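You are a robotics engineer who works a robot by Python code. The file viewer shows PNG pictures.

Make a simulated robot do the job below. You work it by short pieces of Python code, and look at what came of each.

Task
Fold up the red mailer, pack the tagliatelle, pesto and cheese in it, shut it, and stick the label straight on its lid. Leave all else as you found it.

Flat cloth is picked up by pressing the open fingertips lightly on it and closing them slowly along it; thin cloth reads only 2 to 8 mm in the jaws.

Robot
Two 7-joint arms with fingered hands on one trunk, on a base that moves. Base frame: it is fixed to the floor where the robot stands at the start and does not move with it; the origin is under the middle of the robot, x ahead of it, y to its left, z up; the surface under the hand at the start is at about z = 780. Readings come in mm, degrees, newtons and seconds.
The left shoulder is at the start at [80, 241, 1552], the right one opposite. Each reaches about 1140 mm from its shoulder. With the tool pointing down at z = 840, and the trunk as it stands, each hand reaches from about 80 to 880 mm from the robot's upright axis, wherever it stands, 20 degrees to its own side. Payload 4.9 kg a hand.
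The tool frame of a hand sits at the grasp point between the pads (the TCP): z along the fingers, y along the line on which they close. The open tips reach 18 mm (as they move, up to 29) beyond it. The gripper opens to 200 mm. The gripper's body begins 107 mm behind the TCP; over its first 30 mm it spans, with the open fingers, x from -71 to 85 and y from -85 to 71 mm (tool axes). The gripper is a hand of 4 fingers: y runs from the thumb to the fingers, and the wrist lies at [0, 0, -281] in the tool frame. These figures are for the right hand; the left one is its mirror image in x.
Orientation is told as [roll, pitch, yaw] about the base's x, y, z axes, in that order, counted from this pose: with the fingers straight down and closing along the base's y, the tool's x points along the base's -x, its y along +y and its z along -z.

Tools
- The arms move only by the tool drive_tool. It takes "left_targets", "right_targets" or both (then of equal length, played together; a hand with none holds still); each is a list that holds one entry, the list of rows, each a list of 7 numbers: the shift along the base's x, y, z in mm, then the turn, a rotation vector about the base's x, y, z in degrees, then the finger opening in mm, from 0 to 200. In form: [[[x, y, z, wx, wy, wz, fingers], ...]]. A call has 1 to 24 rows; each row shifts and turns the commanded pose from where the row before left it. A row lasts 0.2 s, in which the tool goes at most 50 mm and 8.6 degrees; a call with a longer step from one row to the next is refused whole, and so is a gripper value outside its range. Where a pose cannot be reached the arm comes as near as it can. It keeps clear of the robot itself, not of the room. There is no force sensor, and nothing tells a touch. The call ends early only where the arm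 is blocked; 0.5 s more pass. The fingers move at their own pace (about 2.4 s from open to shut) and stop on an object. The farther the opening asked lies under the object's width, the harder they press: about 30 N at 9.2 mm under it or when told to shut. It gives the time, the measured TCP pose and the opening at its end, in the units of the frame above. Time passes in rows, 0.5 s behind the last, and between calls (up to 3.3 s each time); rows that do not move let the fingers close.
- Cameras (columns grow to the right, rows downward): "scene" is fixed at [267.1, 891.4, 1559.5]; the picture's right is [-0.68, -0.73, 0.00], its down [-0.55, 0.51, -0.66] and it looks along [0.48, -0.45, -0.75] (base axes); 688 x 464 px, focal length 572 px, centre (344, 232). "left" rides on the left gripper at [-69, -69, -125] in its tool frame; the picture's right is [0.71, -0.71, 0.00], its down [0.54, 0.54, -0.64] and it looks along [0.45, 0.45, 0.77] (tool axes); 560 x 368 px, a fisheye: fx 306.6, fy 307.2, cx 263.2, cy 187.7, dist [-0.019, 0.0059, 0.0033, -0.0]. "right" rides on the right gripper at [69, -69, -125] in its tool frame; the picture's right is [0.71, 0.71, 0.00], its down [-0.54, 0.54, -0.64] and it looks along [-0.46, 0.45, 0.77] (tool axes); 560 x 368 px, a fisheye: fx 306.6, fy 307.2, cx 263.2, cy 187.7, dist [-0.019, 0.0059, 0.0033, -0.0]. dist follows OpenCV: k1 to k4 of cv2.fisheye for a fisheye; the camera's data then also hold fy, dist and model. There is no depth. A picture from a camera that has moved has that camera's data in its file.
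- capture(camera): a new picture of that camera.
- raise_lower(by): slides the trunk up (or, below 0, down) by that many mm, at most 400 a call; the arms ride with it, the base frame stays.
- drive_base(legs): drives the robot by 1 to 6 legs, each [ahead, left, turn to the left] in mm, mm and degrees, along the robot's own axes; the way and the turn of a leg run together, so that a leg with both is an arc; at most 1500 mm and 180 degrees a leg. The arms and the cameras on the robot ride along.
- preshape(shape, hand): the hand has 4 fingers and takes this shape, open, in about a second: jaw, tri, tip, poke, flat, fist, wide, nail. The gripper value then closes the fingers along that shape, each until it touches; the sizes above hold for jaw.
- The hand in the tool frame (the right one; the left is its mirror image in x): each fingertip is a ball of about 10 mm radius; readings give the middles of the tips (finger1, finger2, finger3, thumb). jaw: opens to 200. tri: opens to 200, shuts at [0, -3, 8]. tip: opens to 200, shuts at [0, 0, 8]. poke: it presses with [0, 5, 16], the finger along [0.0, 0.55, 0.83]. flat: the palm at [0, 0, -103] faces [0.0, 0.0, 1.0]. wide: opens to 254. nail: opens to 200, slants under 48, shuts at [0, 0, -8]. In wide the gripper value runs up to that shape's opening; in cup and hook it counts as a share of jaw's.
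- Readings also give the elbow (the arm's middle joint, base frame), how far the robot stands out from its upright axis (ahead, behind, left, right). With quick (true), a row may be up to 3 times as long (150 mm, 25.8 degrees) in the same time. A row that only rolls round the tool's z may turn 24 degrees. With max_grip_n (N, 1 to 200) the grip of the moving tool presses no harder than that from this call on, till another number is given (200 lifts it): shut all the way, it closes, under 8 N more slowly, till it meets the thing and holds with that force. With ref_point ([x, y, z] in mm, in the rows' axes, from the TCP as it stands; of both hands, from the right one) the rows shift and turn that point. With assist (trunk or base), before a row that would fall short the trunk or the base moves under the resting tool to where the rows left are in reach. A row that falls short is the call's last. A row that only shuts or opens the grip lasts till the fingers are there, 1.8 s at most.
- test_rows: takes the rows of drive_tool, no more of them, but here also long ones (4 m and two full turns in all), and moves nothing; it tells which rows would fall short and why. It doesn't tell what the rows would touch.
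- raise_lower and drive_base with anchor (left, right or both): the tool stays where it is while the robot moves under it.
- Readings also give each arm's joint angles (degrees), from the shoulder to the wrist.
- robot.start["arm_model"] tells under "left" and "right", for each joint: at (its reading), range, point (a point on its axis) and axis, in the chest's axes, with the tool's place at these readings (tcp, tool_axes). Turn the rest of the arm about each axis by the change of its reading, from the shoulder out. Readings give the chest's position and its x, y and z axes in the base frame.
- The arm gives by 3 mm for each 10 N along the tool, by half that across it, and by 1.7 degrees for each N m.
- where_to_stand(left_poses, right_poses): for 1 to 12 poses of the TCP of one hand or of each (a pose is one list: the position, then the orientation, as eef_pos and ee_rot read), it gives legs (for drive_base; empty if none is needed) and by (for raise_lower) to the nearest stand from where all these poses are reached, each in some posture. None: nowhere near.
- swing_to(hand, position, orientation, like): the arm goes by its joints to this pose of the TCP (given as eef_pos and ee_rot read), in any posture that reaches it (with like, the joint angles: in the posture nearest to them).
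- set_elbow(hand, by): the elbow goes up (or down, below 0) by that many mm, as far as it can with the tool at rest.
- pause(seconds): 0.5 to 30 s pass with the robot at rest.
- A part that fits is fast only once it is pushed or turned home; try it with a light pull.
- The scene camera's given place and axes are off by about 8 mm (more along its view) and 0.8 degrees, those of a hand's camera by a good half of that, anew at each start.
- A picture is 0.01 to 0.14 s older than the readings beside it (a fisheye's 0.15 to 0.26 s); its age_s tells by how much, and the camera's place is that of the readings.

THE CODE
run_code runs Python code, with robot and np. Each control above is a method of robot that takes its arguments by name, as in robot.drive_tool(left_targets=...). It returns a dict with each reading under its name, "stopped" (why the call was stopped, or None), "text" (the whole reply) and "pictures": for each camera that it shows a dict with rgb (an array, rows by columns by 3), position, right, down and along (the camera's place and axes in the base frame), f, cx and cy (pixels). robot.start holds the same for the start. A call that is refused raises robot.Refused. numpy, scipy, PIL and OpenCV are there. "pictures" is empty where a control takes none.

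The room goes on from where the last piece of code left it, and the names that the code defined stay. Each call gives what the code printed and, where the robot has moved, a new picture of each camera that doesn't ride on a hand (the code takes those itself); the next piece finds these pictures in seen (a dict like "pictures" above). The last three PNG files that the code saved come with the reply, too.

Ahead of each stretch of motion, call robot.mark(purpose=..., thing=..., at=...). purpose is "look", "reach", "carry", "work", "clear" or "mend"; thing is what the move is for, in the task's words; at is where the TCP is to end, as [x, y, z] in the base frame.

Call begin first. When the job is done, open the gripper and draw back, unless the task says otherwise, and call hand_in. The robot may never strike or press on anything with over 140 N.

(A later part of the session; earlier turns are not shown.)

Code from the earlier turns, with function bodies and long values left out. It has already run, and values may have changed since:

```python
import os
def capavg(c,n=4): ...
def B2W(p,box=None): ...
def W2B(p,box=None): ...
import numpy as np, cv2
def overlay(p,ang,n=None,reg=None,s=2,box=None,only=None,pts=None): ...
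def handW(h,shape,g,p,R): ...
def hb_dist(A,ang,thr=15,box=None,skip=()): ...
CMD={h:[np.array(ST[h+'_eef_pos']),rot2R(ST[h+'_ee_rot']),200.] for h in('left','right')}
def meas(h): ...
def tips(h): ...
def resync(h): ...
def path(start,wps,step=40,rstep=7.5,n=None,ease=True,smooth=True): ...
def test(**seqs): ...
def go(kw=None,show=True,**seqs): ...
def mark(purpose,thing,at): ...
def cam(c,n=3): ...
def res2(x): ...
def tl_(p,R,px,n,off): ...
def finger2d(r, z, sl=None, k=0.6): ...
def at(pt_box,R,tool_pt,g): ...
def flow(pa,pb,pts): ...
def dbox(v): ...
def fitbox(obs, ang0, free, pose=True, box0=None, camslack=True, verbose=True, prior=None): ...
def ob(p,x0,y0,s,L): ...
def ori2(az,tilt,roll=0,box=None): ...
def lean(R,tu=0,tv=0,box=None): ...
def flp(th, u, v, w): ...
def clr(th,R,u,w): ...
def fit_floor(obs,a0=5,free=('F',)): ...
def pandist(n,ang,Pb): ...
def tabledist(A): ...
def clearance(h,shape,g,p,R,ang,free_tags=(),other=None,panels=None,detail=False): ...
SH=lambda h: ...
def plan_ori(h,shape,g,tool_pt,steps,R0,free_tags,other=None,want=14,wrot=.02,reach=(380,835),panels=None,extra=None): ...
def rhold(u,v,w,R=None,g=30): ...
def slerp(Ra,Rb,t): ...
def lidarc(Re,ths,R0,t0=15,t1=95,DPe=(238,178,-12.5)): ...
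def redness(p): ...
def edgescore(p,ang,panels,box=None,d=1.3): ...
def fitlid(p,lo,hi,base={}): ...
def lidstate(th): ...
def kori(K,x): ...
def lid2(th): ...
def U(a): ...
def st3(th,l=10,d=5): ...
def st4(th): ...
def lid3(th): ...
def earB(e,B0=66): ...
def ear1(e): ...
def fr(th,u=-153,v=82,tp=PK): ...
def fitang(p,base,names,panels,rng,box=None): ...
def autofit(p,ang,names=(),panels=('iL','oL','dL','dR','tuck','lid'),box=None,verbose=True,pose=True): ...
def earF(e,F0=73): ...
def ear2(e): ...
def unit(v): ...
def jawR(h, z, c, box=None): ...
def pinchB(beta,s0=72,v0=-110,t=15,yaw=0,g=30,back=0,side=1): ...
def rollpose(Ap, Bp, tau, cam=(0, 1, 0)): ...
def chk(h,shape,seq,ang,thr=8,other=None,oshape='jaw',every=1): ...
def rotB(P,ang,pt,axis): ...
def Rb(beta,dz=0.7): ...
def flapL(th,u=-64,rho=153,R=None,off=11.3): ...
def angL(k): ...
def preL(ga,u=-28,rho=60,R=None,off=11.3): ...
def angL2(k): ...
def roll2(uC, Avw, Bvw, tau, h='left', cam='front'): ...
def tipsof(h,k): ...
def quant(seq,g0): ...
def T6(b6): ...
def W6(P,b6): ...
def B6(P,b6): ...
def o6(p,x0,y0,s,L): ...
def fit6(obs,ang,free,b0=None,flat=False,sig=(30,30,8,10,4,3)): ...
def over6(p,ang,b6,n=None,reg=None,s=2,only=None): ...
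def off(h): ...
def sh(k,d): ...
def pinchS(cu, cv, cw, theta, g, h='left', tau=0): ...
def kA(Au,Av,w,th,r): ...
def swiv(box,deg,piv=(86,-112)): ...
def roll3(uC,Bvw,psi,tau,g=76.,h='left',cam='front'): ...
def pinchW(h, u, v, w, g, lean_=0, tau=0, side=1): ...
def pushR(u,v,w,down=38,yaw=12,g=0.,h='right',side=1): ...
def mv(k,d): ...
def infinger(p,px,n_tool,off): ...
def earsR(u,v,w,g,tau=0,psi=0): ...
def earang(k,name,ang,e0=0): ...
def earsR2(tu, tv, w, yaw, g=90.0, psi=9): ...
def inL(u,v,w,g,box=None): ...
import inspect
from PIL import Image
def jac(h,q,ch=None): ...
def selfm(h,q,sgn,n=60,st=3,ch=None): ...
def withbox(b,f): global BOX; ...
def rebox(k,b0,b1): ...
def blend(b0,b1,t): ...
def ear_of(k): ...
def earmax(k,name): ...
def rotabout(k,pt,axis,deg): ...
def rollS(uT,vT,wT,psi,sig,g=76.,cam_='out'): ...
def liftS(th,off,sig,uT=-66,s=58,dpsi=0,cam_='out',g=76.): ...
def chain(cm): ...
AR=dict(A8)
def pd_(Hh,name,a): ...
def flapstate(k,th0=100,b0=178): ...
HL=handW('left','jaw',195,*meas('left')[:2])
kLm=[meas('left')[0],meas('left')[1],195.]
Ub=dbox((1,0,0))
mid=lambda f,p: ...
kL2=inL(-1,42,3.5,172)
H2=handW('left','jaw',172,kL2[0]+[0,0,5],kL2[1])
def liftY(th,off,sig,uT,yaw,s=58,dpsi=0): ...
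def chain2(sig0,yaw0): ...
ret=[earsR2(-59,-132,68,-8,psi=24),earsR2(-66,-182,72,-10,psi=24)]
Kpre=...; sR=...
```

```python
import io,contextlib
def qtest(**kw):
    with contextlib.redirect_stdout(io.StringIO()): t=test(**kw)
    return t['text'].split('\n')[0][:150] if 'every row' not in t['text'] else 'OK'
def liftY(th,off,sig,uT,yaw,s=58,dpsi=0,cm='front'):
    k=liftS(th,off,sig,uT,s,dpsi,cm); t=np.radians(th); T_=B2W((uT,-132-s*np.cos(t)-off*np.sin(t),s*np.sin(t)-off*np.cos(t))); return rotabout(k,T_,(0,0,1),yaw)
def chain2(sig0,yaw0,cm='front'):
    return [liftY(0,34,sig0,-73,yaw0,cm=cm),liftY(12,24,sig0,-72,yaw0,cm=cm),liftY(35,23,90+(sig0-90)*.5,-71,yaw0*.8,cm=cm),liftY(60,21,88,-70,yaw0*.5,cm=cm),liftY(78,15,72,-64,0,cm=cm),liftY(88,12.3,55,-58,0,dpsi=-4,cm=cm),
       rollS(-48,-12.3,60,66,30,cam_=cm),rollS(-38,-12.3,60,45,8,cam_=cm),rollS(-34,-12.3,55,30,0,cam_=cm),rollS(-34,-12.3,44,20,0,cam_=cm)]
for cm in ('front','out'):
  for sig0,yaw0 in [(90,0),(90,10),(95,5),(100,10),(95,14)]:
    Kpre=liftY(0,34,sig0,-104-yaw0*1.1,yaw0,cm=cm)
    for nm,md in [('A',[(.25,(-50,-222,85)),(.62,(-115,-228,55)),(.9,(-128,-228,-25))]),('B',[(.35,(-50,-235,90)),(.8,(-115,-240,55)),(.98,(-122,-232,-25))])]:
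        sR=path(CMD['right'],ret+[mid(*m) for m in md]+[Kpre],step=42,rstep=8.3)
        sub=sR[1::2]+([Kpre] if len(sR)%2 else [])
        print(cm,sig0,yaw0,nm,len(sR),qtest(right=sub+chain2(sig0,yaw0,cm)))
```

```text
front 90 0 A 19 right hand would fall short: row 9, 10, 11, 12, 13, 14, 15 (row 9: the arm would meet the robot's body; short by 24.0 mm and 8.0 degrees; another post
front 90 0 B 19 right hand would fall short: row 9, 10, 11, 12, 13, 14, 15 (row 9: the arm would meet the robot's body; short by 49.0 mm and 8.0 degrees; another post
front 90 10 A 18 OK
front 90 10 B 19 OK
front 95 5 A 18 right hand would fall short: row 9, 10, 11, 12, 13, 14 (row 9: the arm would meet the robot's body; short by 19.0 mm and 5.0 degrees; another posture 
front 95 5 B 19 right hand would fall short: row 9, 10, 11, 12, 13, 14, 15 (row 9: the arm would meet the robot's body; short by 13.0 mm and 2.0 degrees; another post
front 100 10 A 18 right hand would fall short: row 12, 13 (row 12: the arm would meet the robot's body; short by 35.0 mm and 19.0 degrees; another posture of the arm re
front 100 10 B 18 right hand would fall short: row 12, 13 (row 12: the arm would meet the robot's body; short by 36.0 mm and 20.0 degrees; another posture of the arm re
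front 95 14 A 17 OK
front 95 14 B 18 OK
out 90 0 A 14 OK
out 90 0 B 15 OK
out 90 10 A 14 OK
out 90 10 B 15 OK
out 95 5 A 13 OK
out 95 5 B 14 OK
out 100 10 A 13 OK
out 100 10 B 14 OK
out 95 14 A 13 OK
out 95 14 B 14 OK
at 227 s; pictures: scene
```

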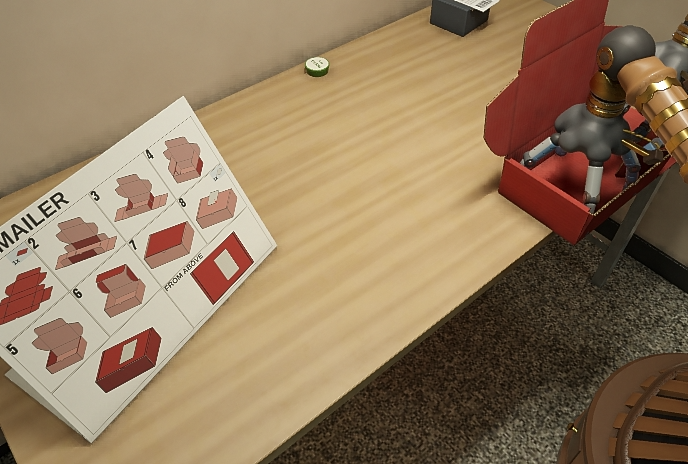

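```python
sig0,yaw0=90,11
Kpre=liftY(0,36,sig0,-116,yaw0)
sR=path(CMD['right'],ret+[mid(.25,(-50,-222,85)),mid(.62,(-115,-228,55)),mid(.9,(-128,-228,-25)),Kpre],step=42,rstep=8.3)
print(len(sR),qtest(right=sR[1::2]+([Kpre] if len(sR)%2 else [])+chain2(sig0,yaw0)))
chk('right','jaw',sR,AR,14,[kLm],every=2)
pm=W2B(kLm[0]); print(pm)
L_=[CMD['left']]*4+[inL(pm[0]-1.5,pm[1],9,195),inL(pm[0],pm[1],15,195),inL(pm[0],pm[1],17,180),inL(-1,pm[1]+4,17,170),inL(0,37,16,170),inL(0,39,12,170),inL(0,39,6,170),inL(0,39,3.5,170)]
sL=L_+[L_[-1]]*(len(sR)-len(L_))
print(qtest(left=sL,right=sR))
```

```text
18 OK
0 [  -6. -134.   75.] 90 {'F': (6.1, 31), 'eFR': (-2.6, 32), 'eBR': (-10.7, 12)} tab 38 27 (20.9, 1, 50)
2 [ -16. -201.   80.] 90 {} tab 41 27 (87.8, 1, 50)
4 [ -36. -218.   84.] 88 {} tab 38 27 (117.3, 1, 50)
6 [ -59. -223.   84.] 86 {} tab 44 27 (130.6, 37, 1)
8 [ -87. -226.   76.] 84 {} tab 55 17 (131.1, 37, 1)
10 [-110. -228.   61.] 82 {} tab 46 17 (132.6, 37, 1)
12 [-121. -228.   39.] 80 {'iR': (10.0, 17)} tab 42 17 (131.0, 37, 1)
14 [-127. -228.   -3.] 78 {} tab 51 17 (128.9, 37, 7)
16 [-121. -226.  -57.] 76 {} tab 51 7 (129.2, 31, 7)
17 [-117. -225.  -70.] 76 {} tab 49 7 (128.7, 31, 7)
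[-2.65 27.79 16.6 ]
OK
at 227 s; pictures: scene
```

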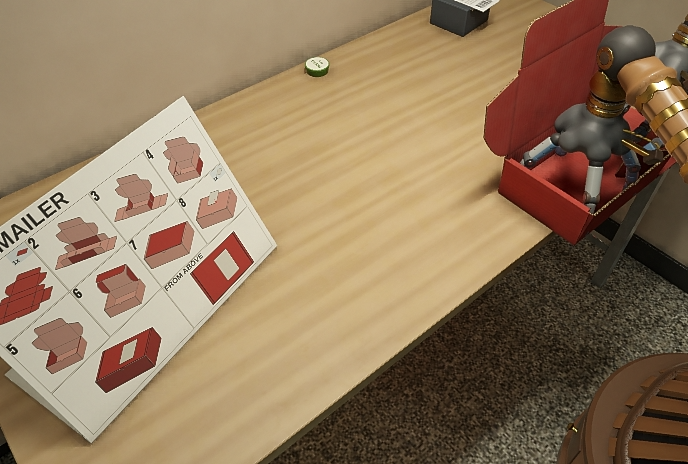

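```python
L_=[CMD['left']]*3+[inL(pm[0]-2,pm[1],8,186),inL(pm[0]-1,pm[1],13,172),inL(pm[0],pm[1]+1,16,168),inL(-1,pm[1]+6,16,168),inL(0,38,14,168),inL(0,38,9,168),inL(0,38,4.5,168),inL(0,38,3.0,168)]
sL=L_+[L_[-1]]*(len(sR)-len(L_))
mark('reach','red mailer',Kpre[0])
r=go(left=sL,right=sR)
ps=cam('scene'); pr=cam('right'); pl=cam('left')
overlay(pr,AR,'r.png',None,2); overlay(pl,AR,'l.png',None,2); overlay(ps,AR,'s.png',(440,0,688,280),4)
```

```text
STOPPED stopped in row 18 (right hand): the arm was blocked; the commanded pose is now the measured one
time_s: 231.5
left_eef_pos: [544.1, 52.0, 810.3]
left_ee_rot: [3.9, 4.2, -139.1]
left_gripper_width: 169.7
left_shape: jaw
left_fingertips: [[-92.8, -0.4, 7.6], [-1.1, 93.9, 9.3], [94.1, -1.9, 8.8], [0.2, -93.8, 9.4]]
left_joint angles: [-22.3, 3.4, -1.1, 102.3, -2.0, -100.4, -26.2]
left_elbow: [141.2, 215.1, 1018.1]
right_eef_pos: [406.9, -203.4, 786.2]
right_ee_rot: [-94.2, 59.5, 100.4]
right_gripper_width: 75.3
right_shape: jaw
right_fingertips: [[47.3, -0.4, 8.1], [20.1, 39.2, 2.1], [-47.2, 0.1, 8.0], [0.3, -47.7, 8.1]]
right_joint angles: [7.5, -35.7, 3.2, 85.2, 146.9, -48.5, -33.3]
right_elbow: [-144.2, -213.0, 1071.8]
left joints allow a turn about the tool's z of: [140.0, -200.0]
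right joints allow a turn about the tool's z of: [210.0, -10.0]
trunk travel left (down, up): [-481.0, 359.0]
robot x, y, heading: [1.7, -0.7, 0.0]
stands out: [633.0, 300.0, 344.0, 333.0]
chest position: [-3.6, 1.2, 1461.1]
chest axes: [[1.0, -0.0005, 0.0017], [0.0005, 1.0, -0.0009], [-0.0017, 0.0009, 1.0]]
stopped in row 18 (right hand): the arm was blocked; the commanded pose is now the measured one
["left joints allow a turn about the tool's z of: [140.0, -200.0]", "right joints allow a turn about the tool's z of: [210.0, -10.0]", 'stopped in row 18 (right hand): the arm was blocked; the commanded pose is now the measured one']
t 231.5 stopped stopped in row 18 (right hand): the arm was blocked; the commanded pose is now the measured one base [1.7, -0.7, 0.0] chest [-3.6, 1.2, 1461.1]
left p [544.1  52.  810.3] box [ 5.3 37.6 26.7] err [ 5.3 -0.7 15.7] rerr [-0.2 -5.7 -0.4] g 169.7 
   q [-22.3, 3.4, -1.1, 102.3, -2.0, -100.4, -26.2] elbow [141.2, 215.1, 1018.1] 
   tips [[-92.8, -0.4, 7.6], [-1.1, 93.9, 9.3], [94.1, -1.9, 8.8], [0.2, -93.8, 9.4]]
right p [ 406.9 -203.4  786.2] box [-114.7 -226.3    2.6] err [ 2.6 -1.6 72.5] rerr [-13.9  -4.8   6.5] g 75.3 
   q [7.5, -35.7, 3.2, 85.2, 146.9, -48.5, -33.3] elbow [-144.2, -213.0, 1071.8] 
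   tips [[47.3, -0.4, 8.1], [20.1, 39.2, 2.1], [-47.2, 0.1, 8.0], [0.3, -47.7, 8.1]]
at 232 s; pictures: scene, r.png, l.png, s.png
```

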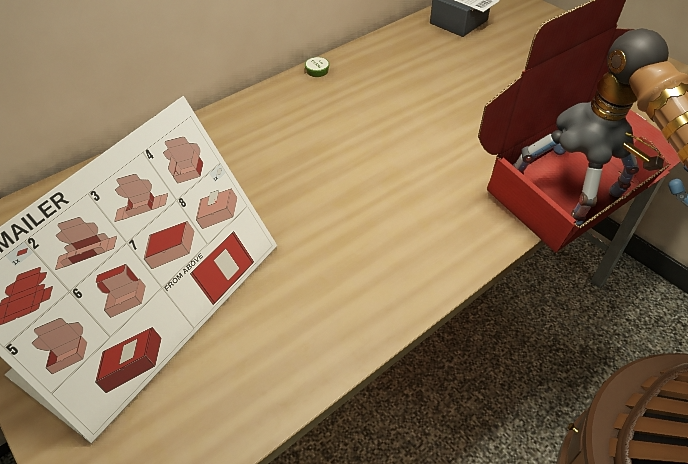

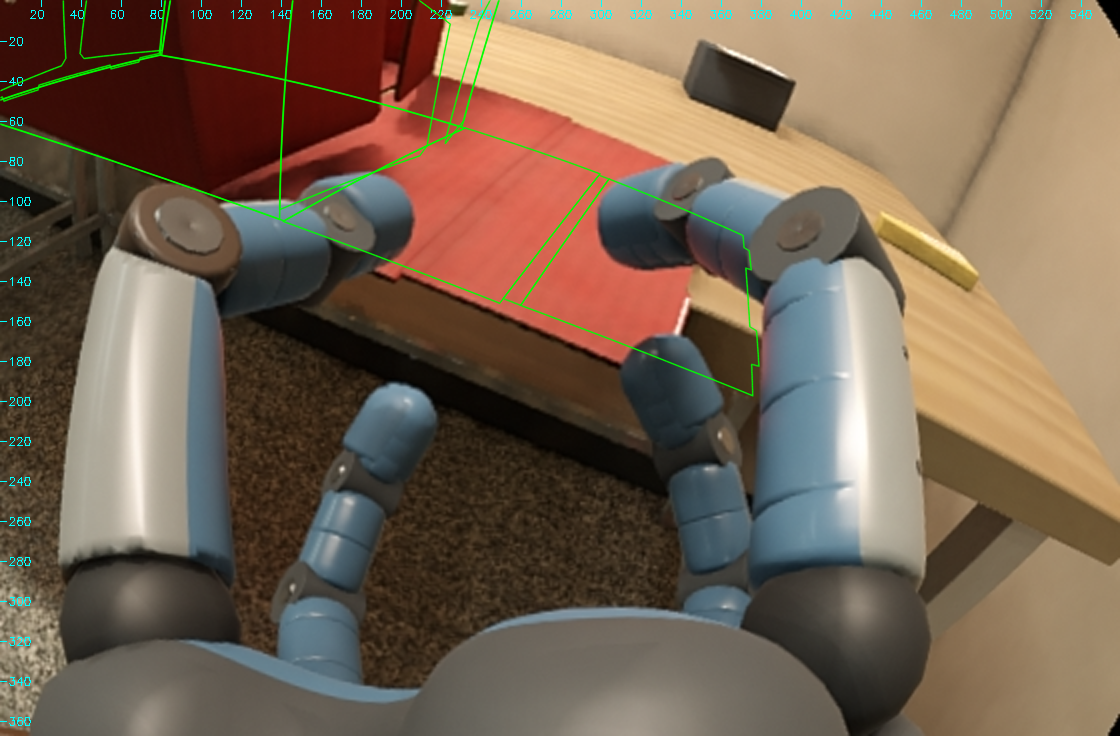

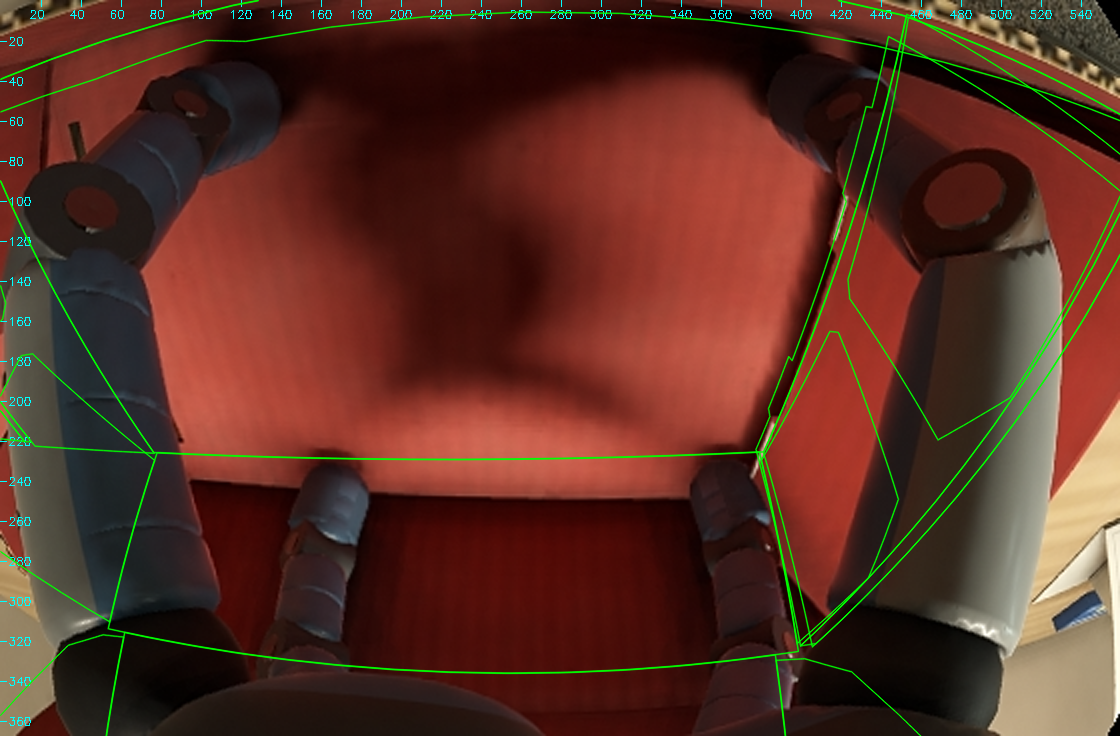

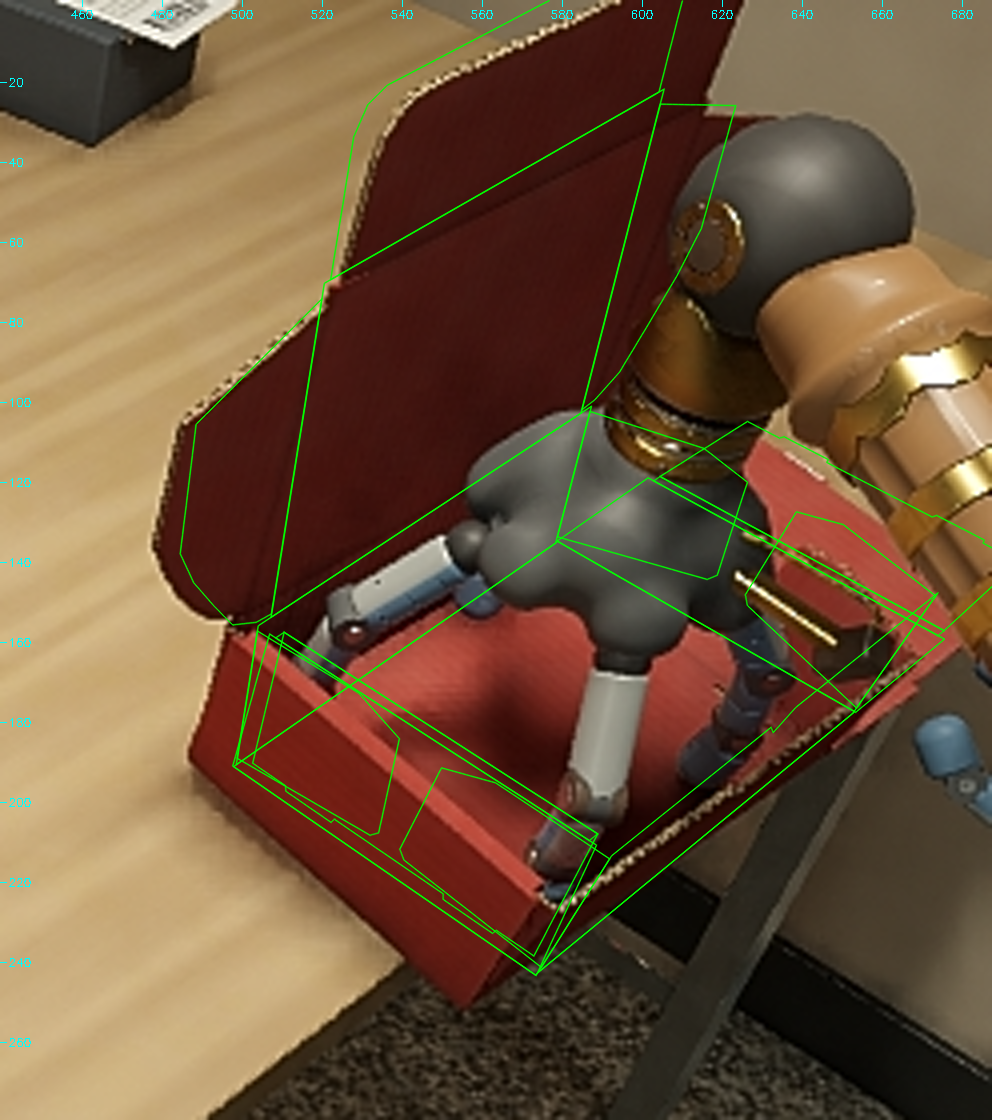

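```python
resync('right')
print(np.round([W2B(t) for t in tips('right')],1))
print(np.round([W2B(t) for t in tips('left')],1))
obs=o6(pr,0,0,2,[('oR',(86.5,-216,0),571,119),('oR',(-86.5,-216,0),398,280),('iR',(80,-303,0),742,192),('oR',[(86.5,-216,0),(86.5,-132,0)],480,86),('iR',[(-83,-222,0),(-80,-303,0)],560,340),('iR',[(-32,-306,0),(-59,-306,0)],682,320),('F',[(-86,-130,0),(-168,-130,0)],200,100)][:2]+[('oR',[(86.5,-216,0),(86.5,-132,0)],480,86),('iR',[(-83,-222,0),(-80,-303,0)],560,340),('iR',[(-32,-306,0),(-59,-306,0)],682,320)])
obs+=o6(ps,440,0,4,[('floor',(86,132,0),190,757),('floor',(-86,132,0),468,1008)])
b6,a6=fit6(obs,AR,(),None,False,(30,30,20,15,15,5))
over6(pr,AR,b6,'r.png')
```

```text
[[-101.2 -246.8   43.9]
 [ -99.1 -267.5    0.2]
 [-112.9 -200.7  -37.8]
 [-120.4 -185.1   27.3]]
[[-60.  -27.2  12.3]
 [ 71.  -30.   23.7]
 [ 71.6 105.   24.7]
 [-59.1 104.7  11. ]]
b6 [541.57  43.75 792.34  -6.33  -0.76  -9.96] sd [1.57 0.97 1.91 0.4  0.54 0.64] {} res [2.1 1.2 2.1 1.5 0.7 2.4 0.9]
at 232 s; pictures: r.png
```

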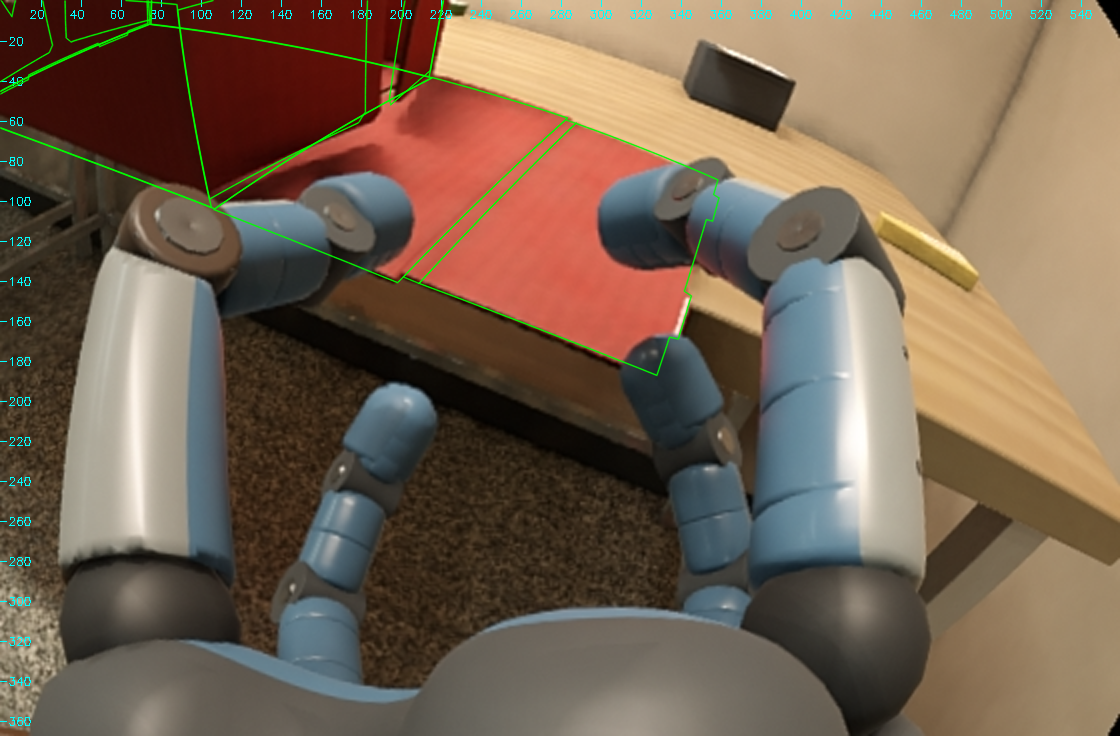

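```python
over6(pl,AR,b6,'l.png')
im=pl['rgb'][0:368,300:560].astype(float); im=np.clip(255*(im/255)**0.6,0,255).astype(np.uint8)
Image.fromarray(im).resize((780,1104),Image.LANCZOS).save('l2.png')
im=pl['rgb'][0:368,0:200].astype(float); im=np.clip(255*(im/255)**0.6,0,255).astype(np.uint8)
Image.fromarray(im).resize((600,1104),Image.LANCZOS).save('l3.png')
```

```text
at 232 s; pictures: l.png, l2.png, l3.png
```

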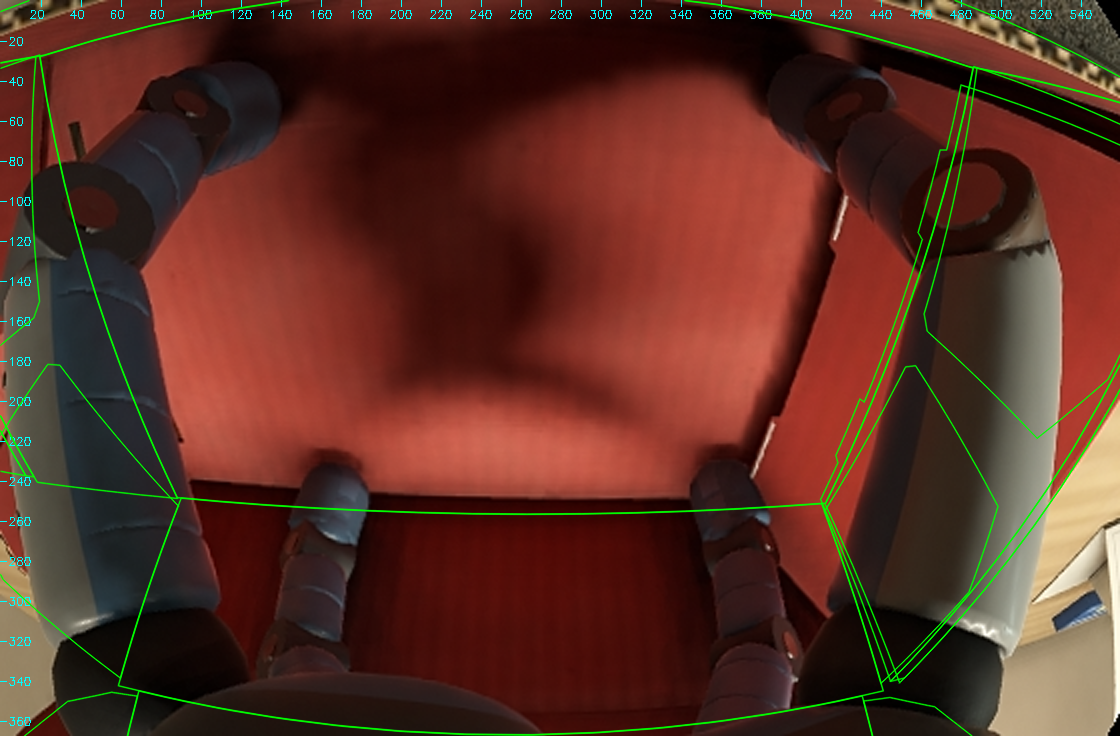

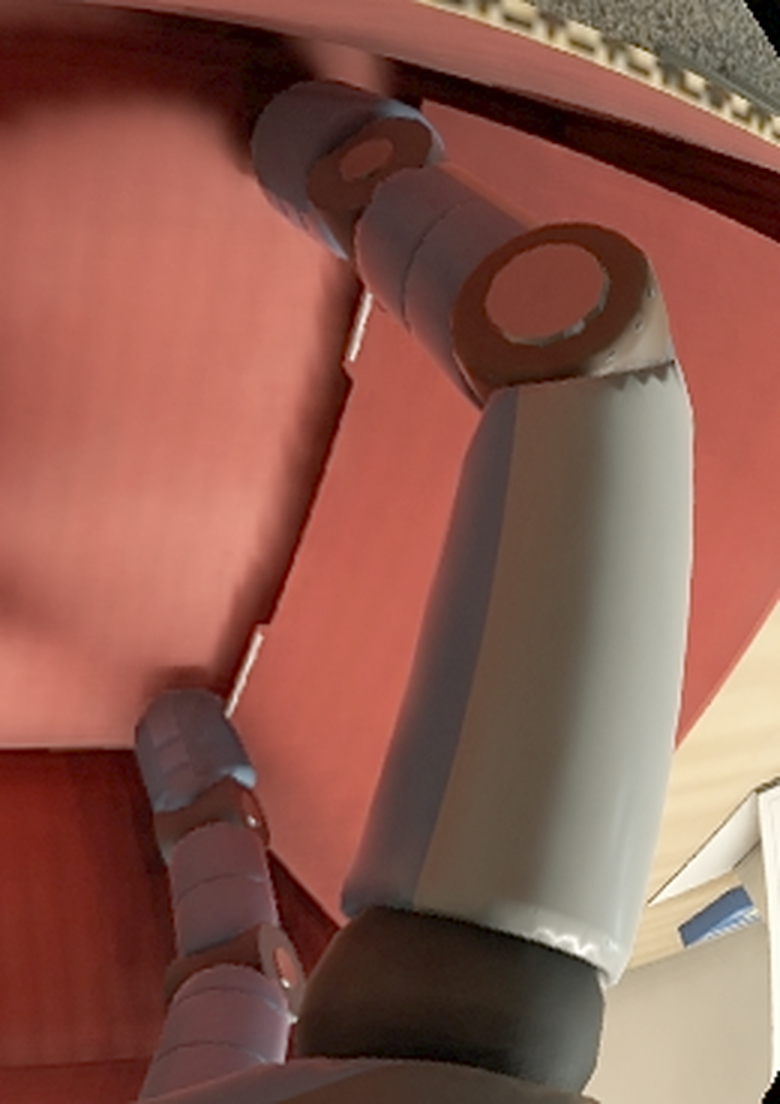

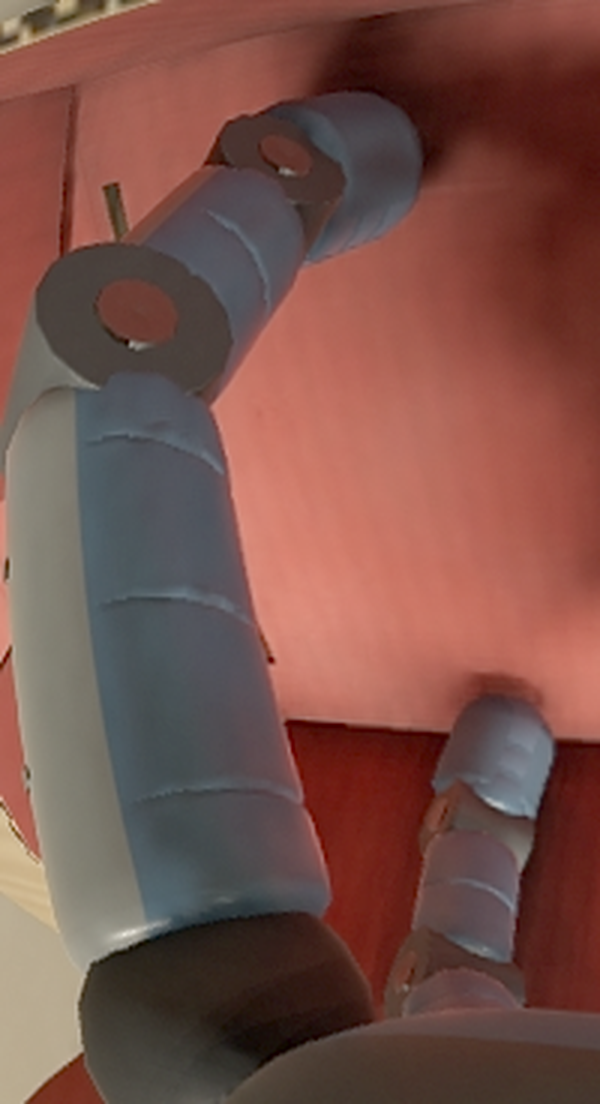

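```python
import glob
fs=sorted(glob.glob('*.png'),key=os.path.getmtime); print([(f,int(os.path.getmtime(f))%100000) for f in fs][-30:])
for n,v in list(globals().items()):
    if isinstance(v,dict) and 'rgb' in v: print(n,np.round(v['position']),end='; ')
print(os.getcwd(), os.listdir('.')[-40:])
```

```text
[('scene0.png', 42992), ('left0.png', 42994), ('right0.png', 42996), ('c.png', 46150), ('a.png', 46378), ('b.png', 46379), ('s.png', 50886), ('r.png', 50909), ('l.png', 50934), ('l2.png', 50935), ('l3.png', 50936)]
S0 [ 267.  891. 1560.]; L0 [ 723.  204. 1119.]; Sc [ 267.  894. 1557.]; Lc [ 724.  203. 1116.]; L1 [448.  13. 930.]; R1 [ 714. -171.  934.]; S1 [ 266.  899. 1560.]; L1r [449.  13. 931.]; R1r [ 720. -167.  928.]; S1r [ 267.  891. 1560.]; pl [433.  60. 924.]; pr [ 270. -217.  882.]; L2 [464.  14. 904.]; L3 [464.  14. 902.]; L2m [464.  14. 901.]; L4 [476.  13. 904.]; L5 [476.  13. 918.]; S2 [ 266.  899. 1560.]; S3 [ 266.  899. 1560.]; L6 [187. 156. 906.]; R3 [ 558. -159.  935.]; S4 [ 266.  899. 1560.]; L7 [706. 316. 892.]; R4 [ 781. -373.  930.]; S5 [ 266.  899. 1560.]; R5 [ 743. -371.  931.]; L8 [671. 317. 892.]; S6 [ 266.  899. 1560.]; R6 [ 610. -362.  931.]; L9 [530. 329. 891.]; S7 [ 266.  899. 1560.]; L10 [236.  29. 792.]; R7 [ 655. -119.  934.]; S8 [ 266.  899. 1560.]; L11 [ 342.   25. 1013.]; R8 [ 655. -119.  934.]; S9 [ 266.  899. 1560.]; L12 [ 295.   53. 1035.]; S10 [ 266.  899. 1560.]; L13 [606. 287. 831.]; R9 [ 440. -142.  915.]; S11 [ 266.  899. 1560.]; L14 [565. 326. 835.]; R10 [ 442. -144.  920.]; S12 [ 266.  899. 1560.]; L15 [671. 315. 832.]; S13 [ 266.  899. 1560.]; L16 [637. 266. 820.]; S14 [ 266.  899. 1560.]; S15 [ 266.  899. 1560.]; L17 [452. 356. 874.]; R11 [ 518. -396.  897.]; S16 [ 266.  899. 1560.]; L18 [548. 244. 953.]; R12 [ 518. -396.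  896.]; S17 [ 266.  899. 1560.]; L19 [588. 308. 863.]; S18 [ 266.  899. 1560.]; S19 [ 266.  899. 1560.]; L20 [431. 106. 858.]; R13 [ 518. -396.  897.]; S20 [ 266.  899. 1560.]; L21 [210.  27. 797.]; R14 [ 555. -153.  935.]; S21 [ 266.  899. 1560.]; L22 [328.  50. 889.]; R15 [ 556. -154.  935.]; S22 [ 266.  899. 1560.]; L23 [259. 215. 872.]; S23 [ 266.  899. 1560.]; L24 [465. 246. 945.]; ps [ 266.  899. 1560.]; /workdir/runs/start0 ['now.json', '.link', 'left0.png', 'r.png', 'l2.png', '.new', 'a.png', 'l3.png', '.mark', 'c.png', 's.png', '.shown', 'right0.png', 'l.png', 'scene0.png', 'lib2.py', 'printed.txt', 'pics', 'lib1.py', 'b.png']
at 232 s; pictures: none, as the robot has not moved
```

```python
fs=sorted(glob.glob('pics/*'),key=os.path.getmtime); print(len(fs)); print([(os.path.basename(f),int(os.path.getmtime(f))%100000) for f in fs][-90:])
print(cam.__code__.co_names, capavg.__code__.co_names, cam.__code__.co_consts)
```

```text
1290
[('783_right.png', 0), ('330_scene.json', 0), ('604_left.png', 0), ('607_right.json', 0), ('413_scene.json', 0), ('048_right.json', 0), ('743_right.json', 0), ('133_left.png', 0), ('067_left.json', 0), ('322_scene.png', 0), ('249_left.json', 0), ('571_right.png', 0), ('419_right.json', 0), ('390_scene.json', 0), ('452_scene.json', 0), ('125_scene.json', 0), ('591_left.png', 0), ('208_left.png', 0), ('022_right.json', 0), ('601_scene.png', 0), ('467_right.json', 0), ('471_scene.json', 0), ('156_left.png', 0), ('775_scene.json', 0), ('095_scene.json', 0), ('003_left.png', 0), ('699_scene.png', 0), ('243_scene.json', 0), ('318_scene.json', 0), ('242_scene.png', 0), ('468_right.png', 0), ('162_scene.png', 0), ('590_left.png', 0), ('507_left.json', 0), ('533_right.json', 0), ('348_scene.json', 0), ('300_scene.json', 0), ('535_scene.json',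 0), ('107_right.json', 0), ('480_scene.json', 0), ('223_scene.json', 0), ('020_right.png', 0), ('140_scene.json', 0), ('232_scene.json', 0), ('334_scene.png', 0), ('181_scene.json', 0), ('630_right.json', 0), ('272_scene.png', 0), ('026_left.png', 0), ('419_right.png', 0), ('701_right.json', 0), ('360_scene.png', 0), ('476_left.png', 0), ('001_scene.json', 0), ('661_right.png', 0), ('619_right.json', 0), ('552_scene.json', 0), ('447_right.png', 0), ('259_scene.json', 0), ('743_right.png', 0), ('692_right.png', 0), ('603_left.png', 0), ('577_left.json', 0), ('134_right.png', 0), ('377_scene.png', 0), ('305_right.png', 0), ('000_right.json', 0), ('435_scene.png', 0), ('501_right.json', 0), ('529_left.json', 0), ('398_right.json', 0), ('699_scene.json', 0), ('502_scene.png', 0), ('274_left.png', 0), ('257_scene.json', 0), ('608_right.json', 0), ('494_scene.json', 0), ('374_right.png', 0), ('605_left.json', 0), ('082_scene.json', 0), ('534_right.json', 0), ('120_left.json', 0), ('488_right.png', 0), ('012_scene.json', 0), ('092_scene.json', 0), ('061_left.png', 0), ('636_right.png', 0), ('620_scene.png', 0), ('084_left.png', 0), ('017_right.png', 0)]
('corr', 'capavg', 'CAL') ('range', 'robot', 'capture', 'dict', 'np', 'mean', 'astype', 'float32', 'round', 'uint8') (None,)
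at 232 s; pictures: none, as the robot has not moved
```

```python
fs=sorted(glob.glob('pics/*.png'))
sel=[f for f in fs if ('left' in f or 'right' in f) and int(os.path.basename(f)[:3])>=660]
grp=[]
for f in sel:
    n=int(os.path.basename(f)[:3]); c=os.path.basename(f)[4:-4]
    if grp and grp[-1][1]==c and n-grp[-1][0][-1]==1 and len(grp[-1][0])<3: grp[-1][0].append(n)
    else: grp.append([[n],c])
print(grp)
from PIL import ImageDraw
def old(g): return np.mean([np.array(Image.open('pics/%03d_%s.png'%(n,g[1])).convert('RGB')).astype(float) for n in g[0]],0).astype(np.uint8)
G=grp[-28:]
sheet=Image.new('RGB',(4*336,7*221))
for i,g in enumerate(G):
    im=Image.fromarray(old(g)).resize((336,221)); ImageDraw.Draw(im).text((4,4),'%d %s'%(g[0][0],g[1]),fill=(0,255,0)); sheet.paste(im,((i%4)*336,(i//4)*221))
sheet.save('c.png')
```

```text
[[[660, 661, 662], 'right'], [[667, 668, 669], 'right'], [[670, 671, 672], 'left'], [[680, 681, 682], 'right'], [[683, 684, 685], 'left'], [[691, 692, 693], 'right'], [[694, 695, 696], 'left'], [[701, 702, 703], 'right'], [[704, 705, 706], 'left'], [[715, 716, 717], 'right'], [[726, 727, 728], 'right'], [[729, 730, 731], 'left'], [[735, 736, 737], 'right'], [[741, 742, 743], 'right'], [[783, 784, 785], 'right'], [[786, 787, 788], 'left']]
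at 232 s; pictures: c.png
```

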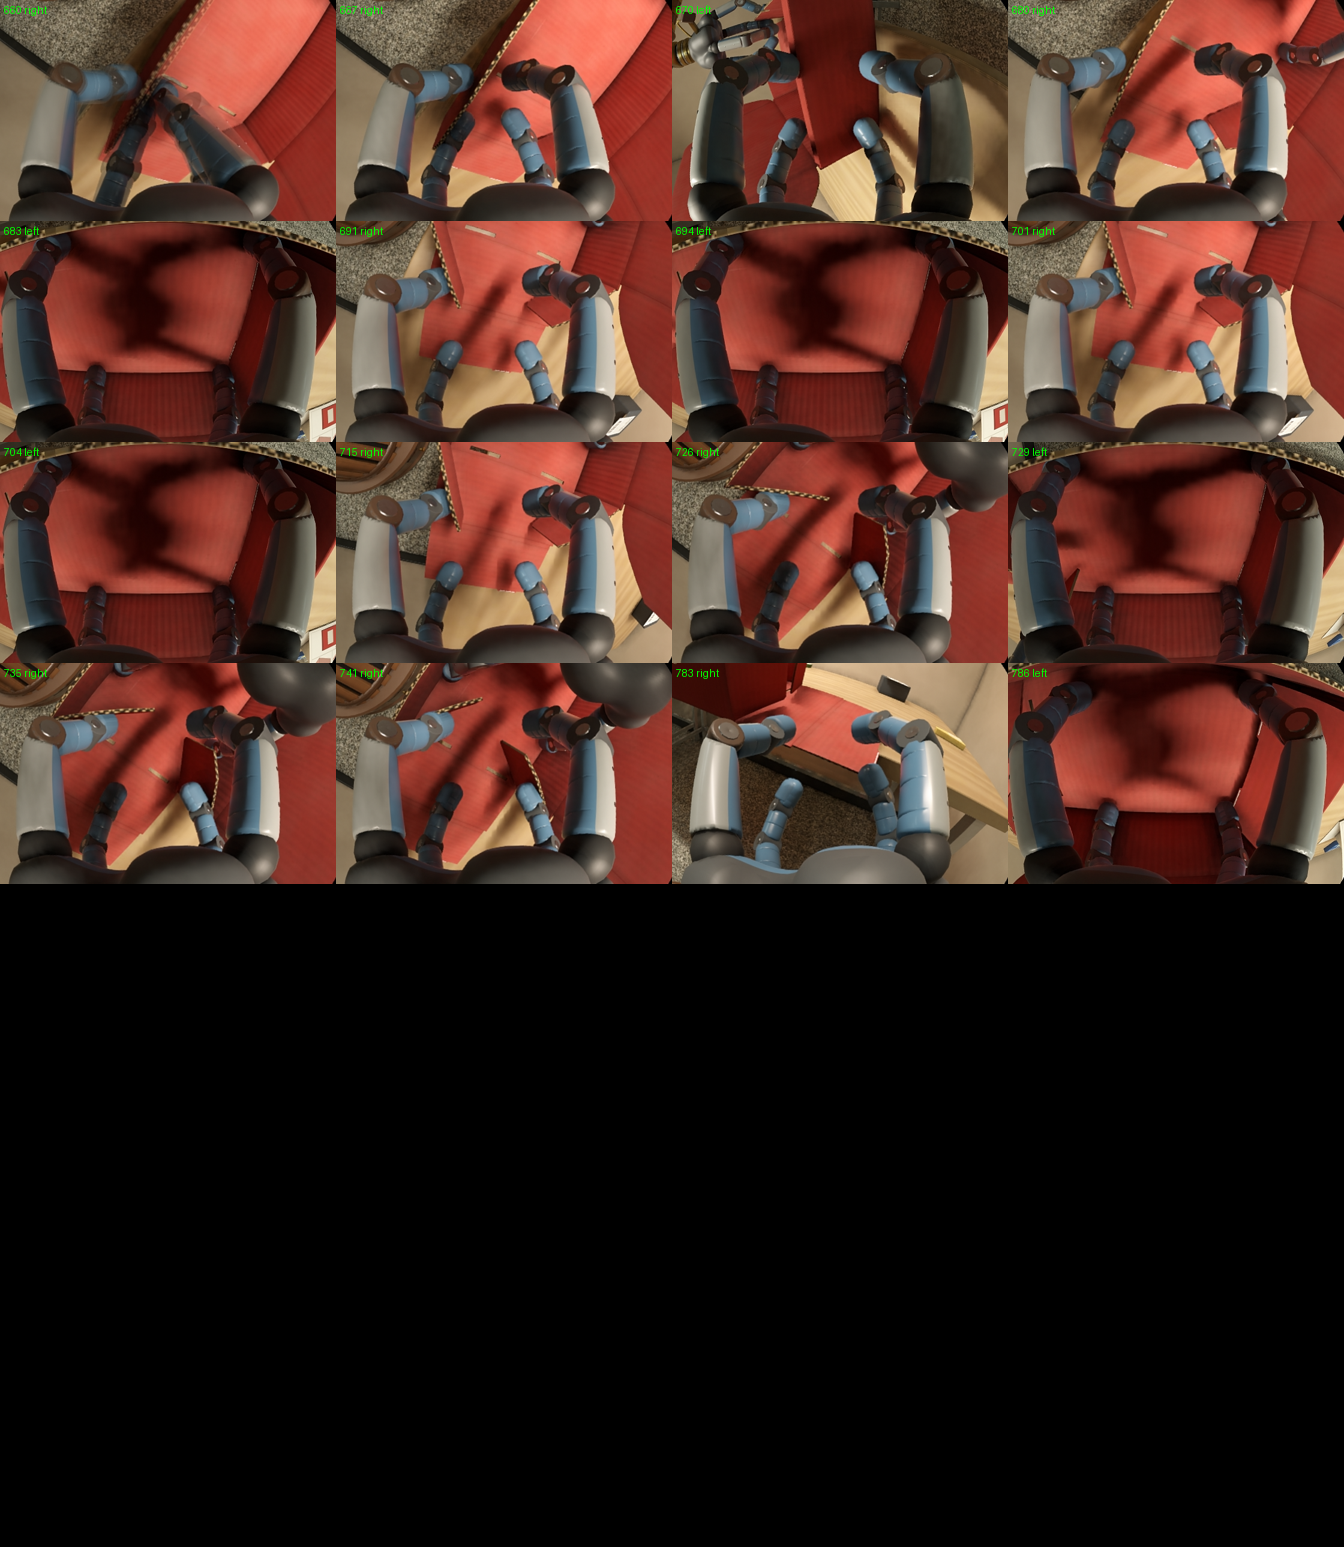

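```python
sel=[f for f in fs if ('left' in f or 'right' in f) and 560<=int(os.path.basename(f)[:3])<690]
grp=[]
for f in sel:
    n=int(os.path.basename(f)[:3]); c=os.path.basename(f)[4:-4]
    if grp and grp[-1][1]==c and n-grp[-1][0][-1]==1 and len(grp[-1][0])<3: grp[-1][0].append(n)
    else: grp.append([[n],c])
print(grp)
G=grp[-24:]
sheet=Image.new('RGB',(4*336,6*221))
for i,g in enumerate(G):
    im=Image.fromarray(old(g)).resize((336,221)); ImageDraw.Draw(im).text((4,4),'%d %s'%(g[0][0],g[1]),fill=(0,255,0)); sheet.paste(im,((i%4)*336,(i//4)*221))
sheet.save('c.png')
def gam(a,g=0.6): return np.clip(255*(a.astype(float)/255)**g,0,255).astype(np.uint8)
ims=[gam(old([[683,684,685,694,695,696],'left'])[40:280,360:470]),gam(old([[729,730,731],'left'])[40:280,360:470]),gam(pl['rgb'][40:280,360:470])]
Image.fromarray(np.hstack(ims)).resize((330*4,240*4),Image.LANCZOS).save('l2.png')
```

```text
[[[566, 567, 568], 'left'], [[569, 570, 571], 'right'], [[577, 578, 579], 'left'], [[580, 581, 582], 'right'], [[590, 591, 592], 'left'], [[593, 594, 595], 'right'], [[603, 604, 605], 'left'], [[606, 607, 608], 'right'], [[614, 615, 616], 'left'], [[617, 618, 619], 'right'], [[625, 626, 627], 'left'], [[628, 629, 630], 'right'], [[633, 634, 635], 'left'], [[636, 637, 638], 'right'], [[649, 650, 651], 'left'], [[652, 653, 654], 'right'], [[660, 661, 662], 'right'], [[667, 668, 669], 'right'], [[670, 671, 672], 'left'], [[680, 681, 682], 'right'], [[683, 684, 685], 'left']]
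at 232 s; pictures: c.png, l2.png
```

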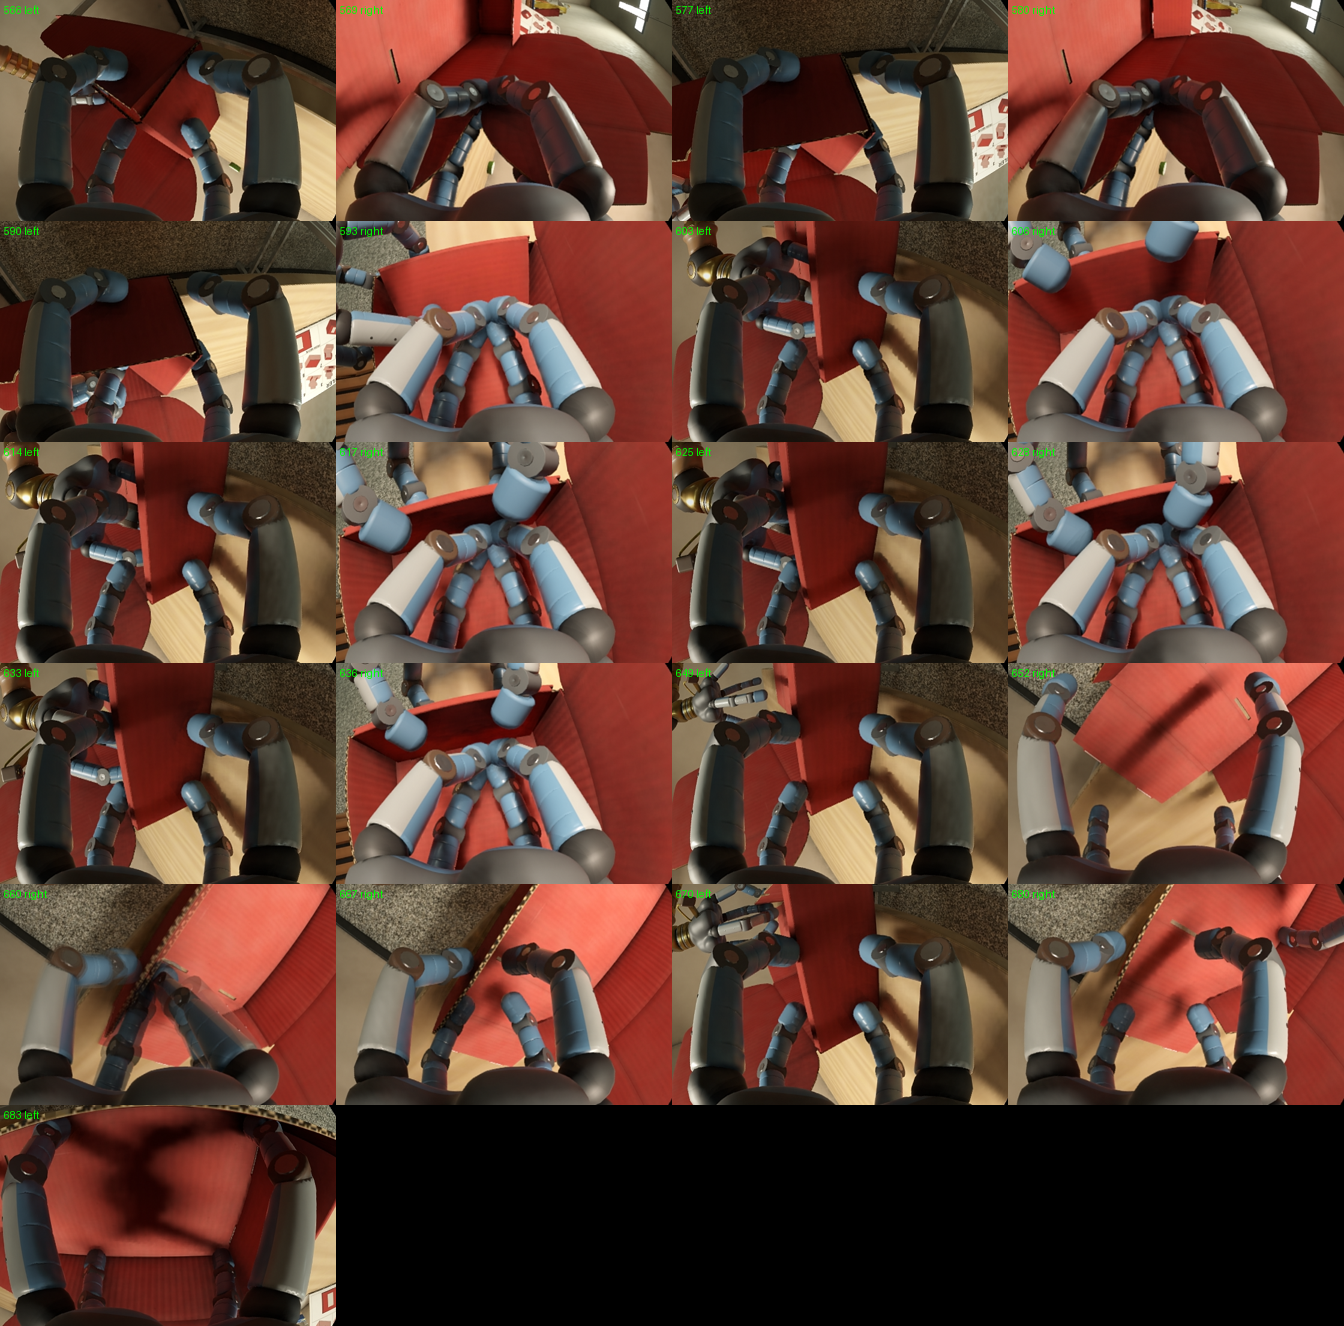

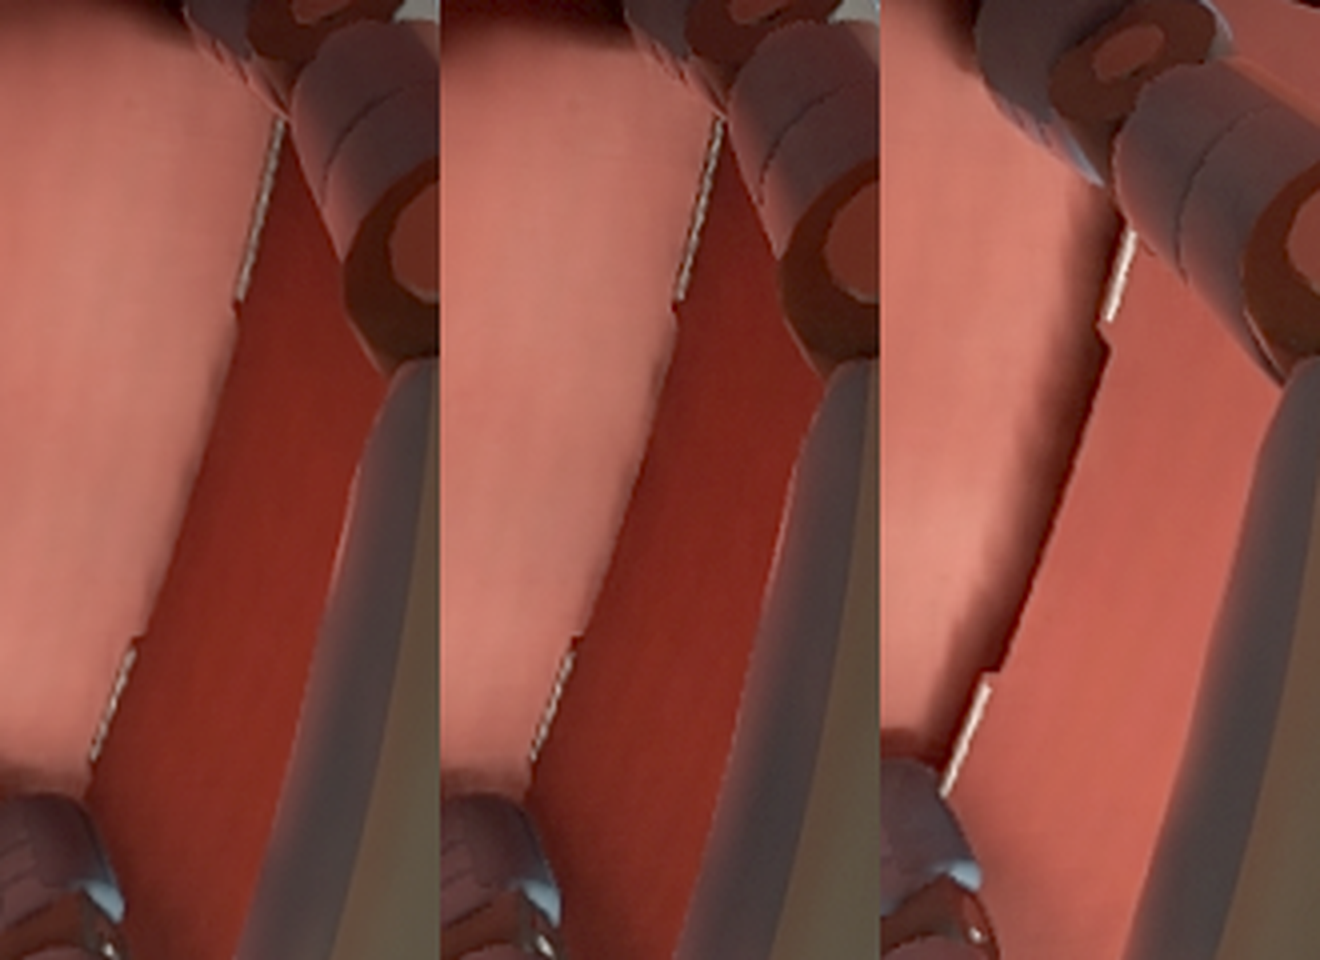

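```python
ims=[gam(old([[n,n+1,n+2],'right'])[20:250,60:440],0.55) for n in (617,628,636)]
Image.fromarray(np.vstack(ims[:2])).resize((380*3,460*3),Image.LANCZOS).save('a.png')
Image.fromarray(ims[2]).resize((380*3,230*3),Image.LANCZOS).save('b.png')
Image.fromarray(gam(old([[701,702,703],'right'])[0:110,190:420],1.0)).resize((230*5,110*5),Image.LANCZOS).save('c.png')
```

```text
at 232 s; pictures: a.png, b.png, c.png
```

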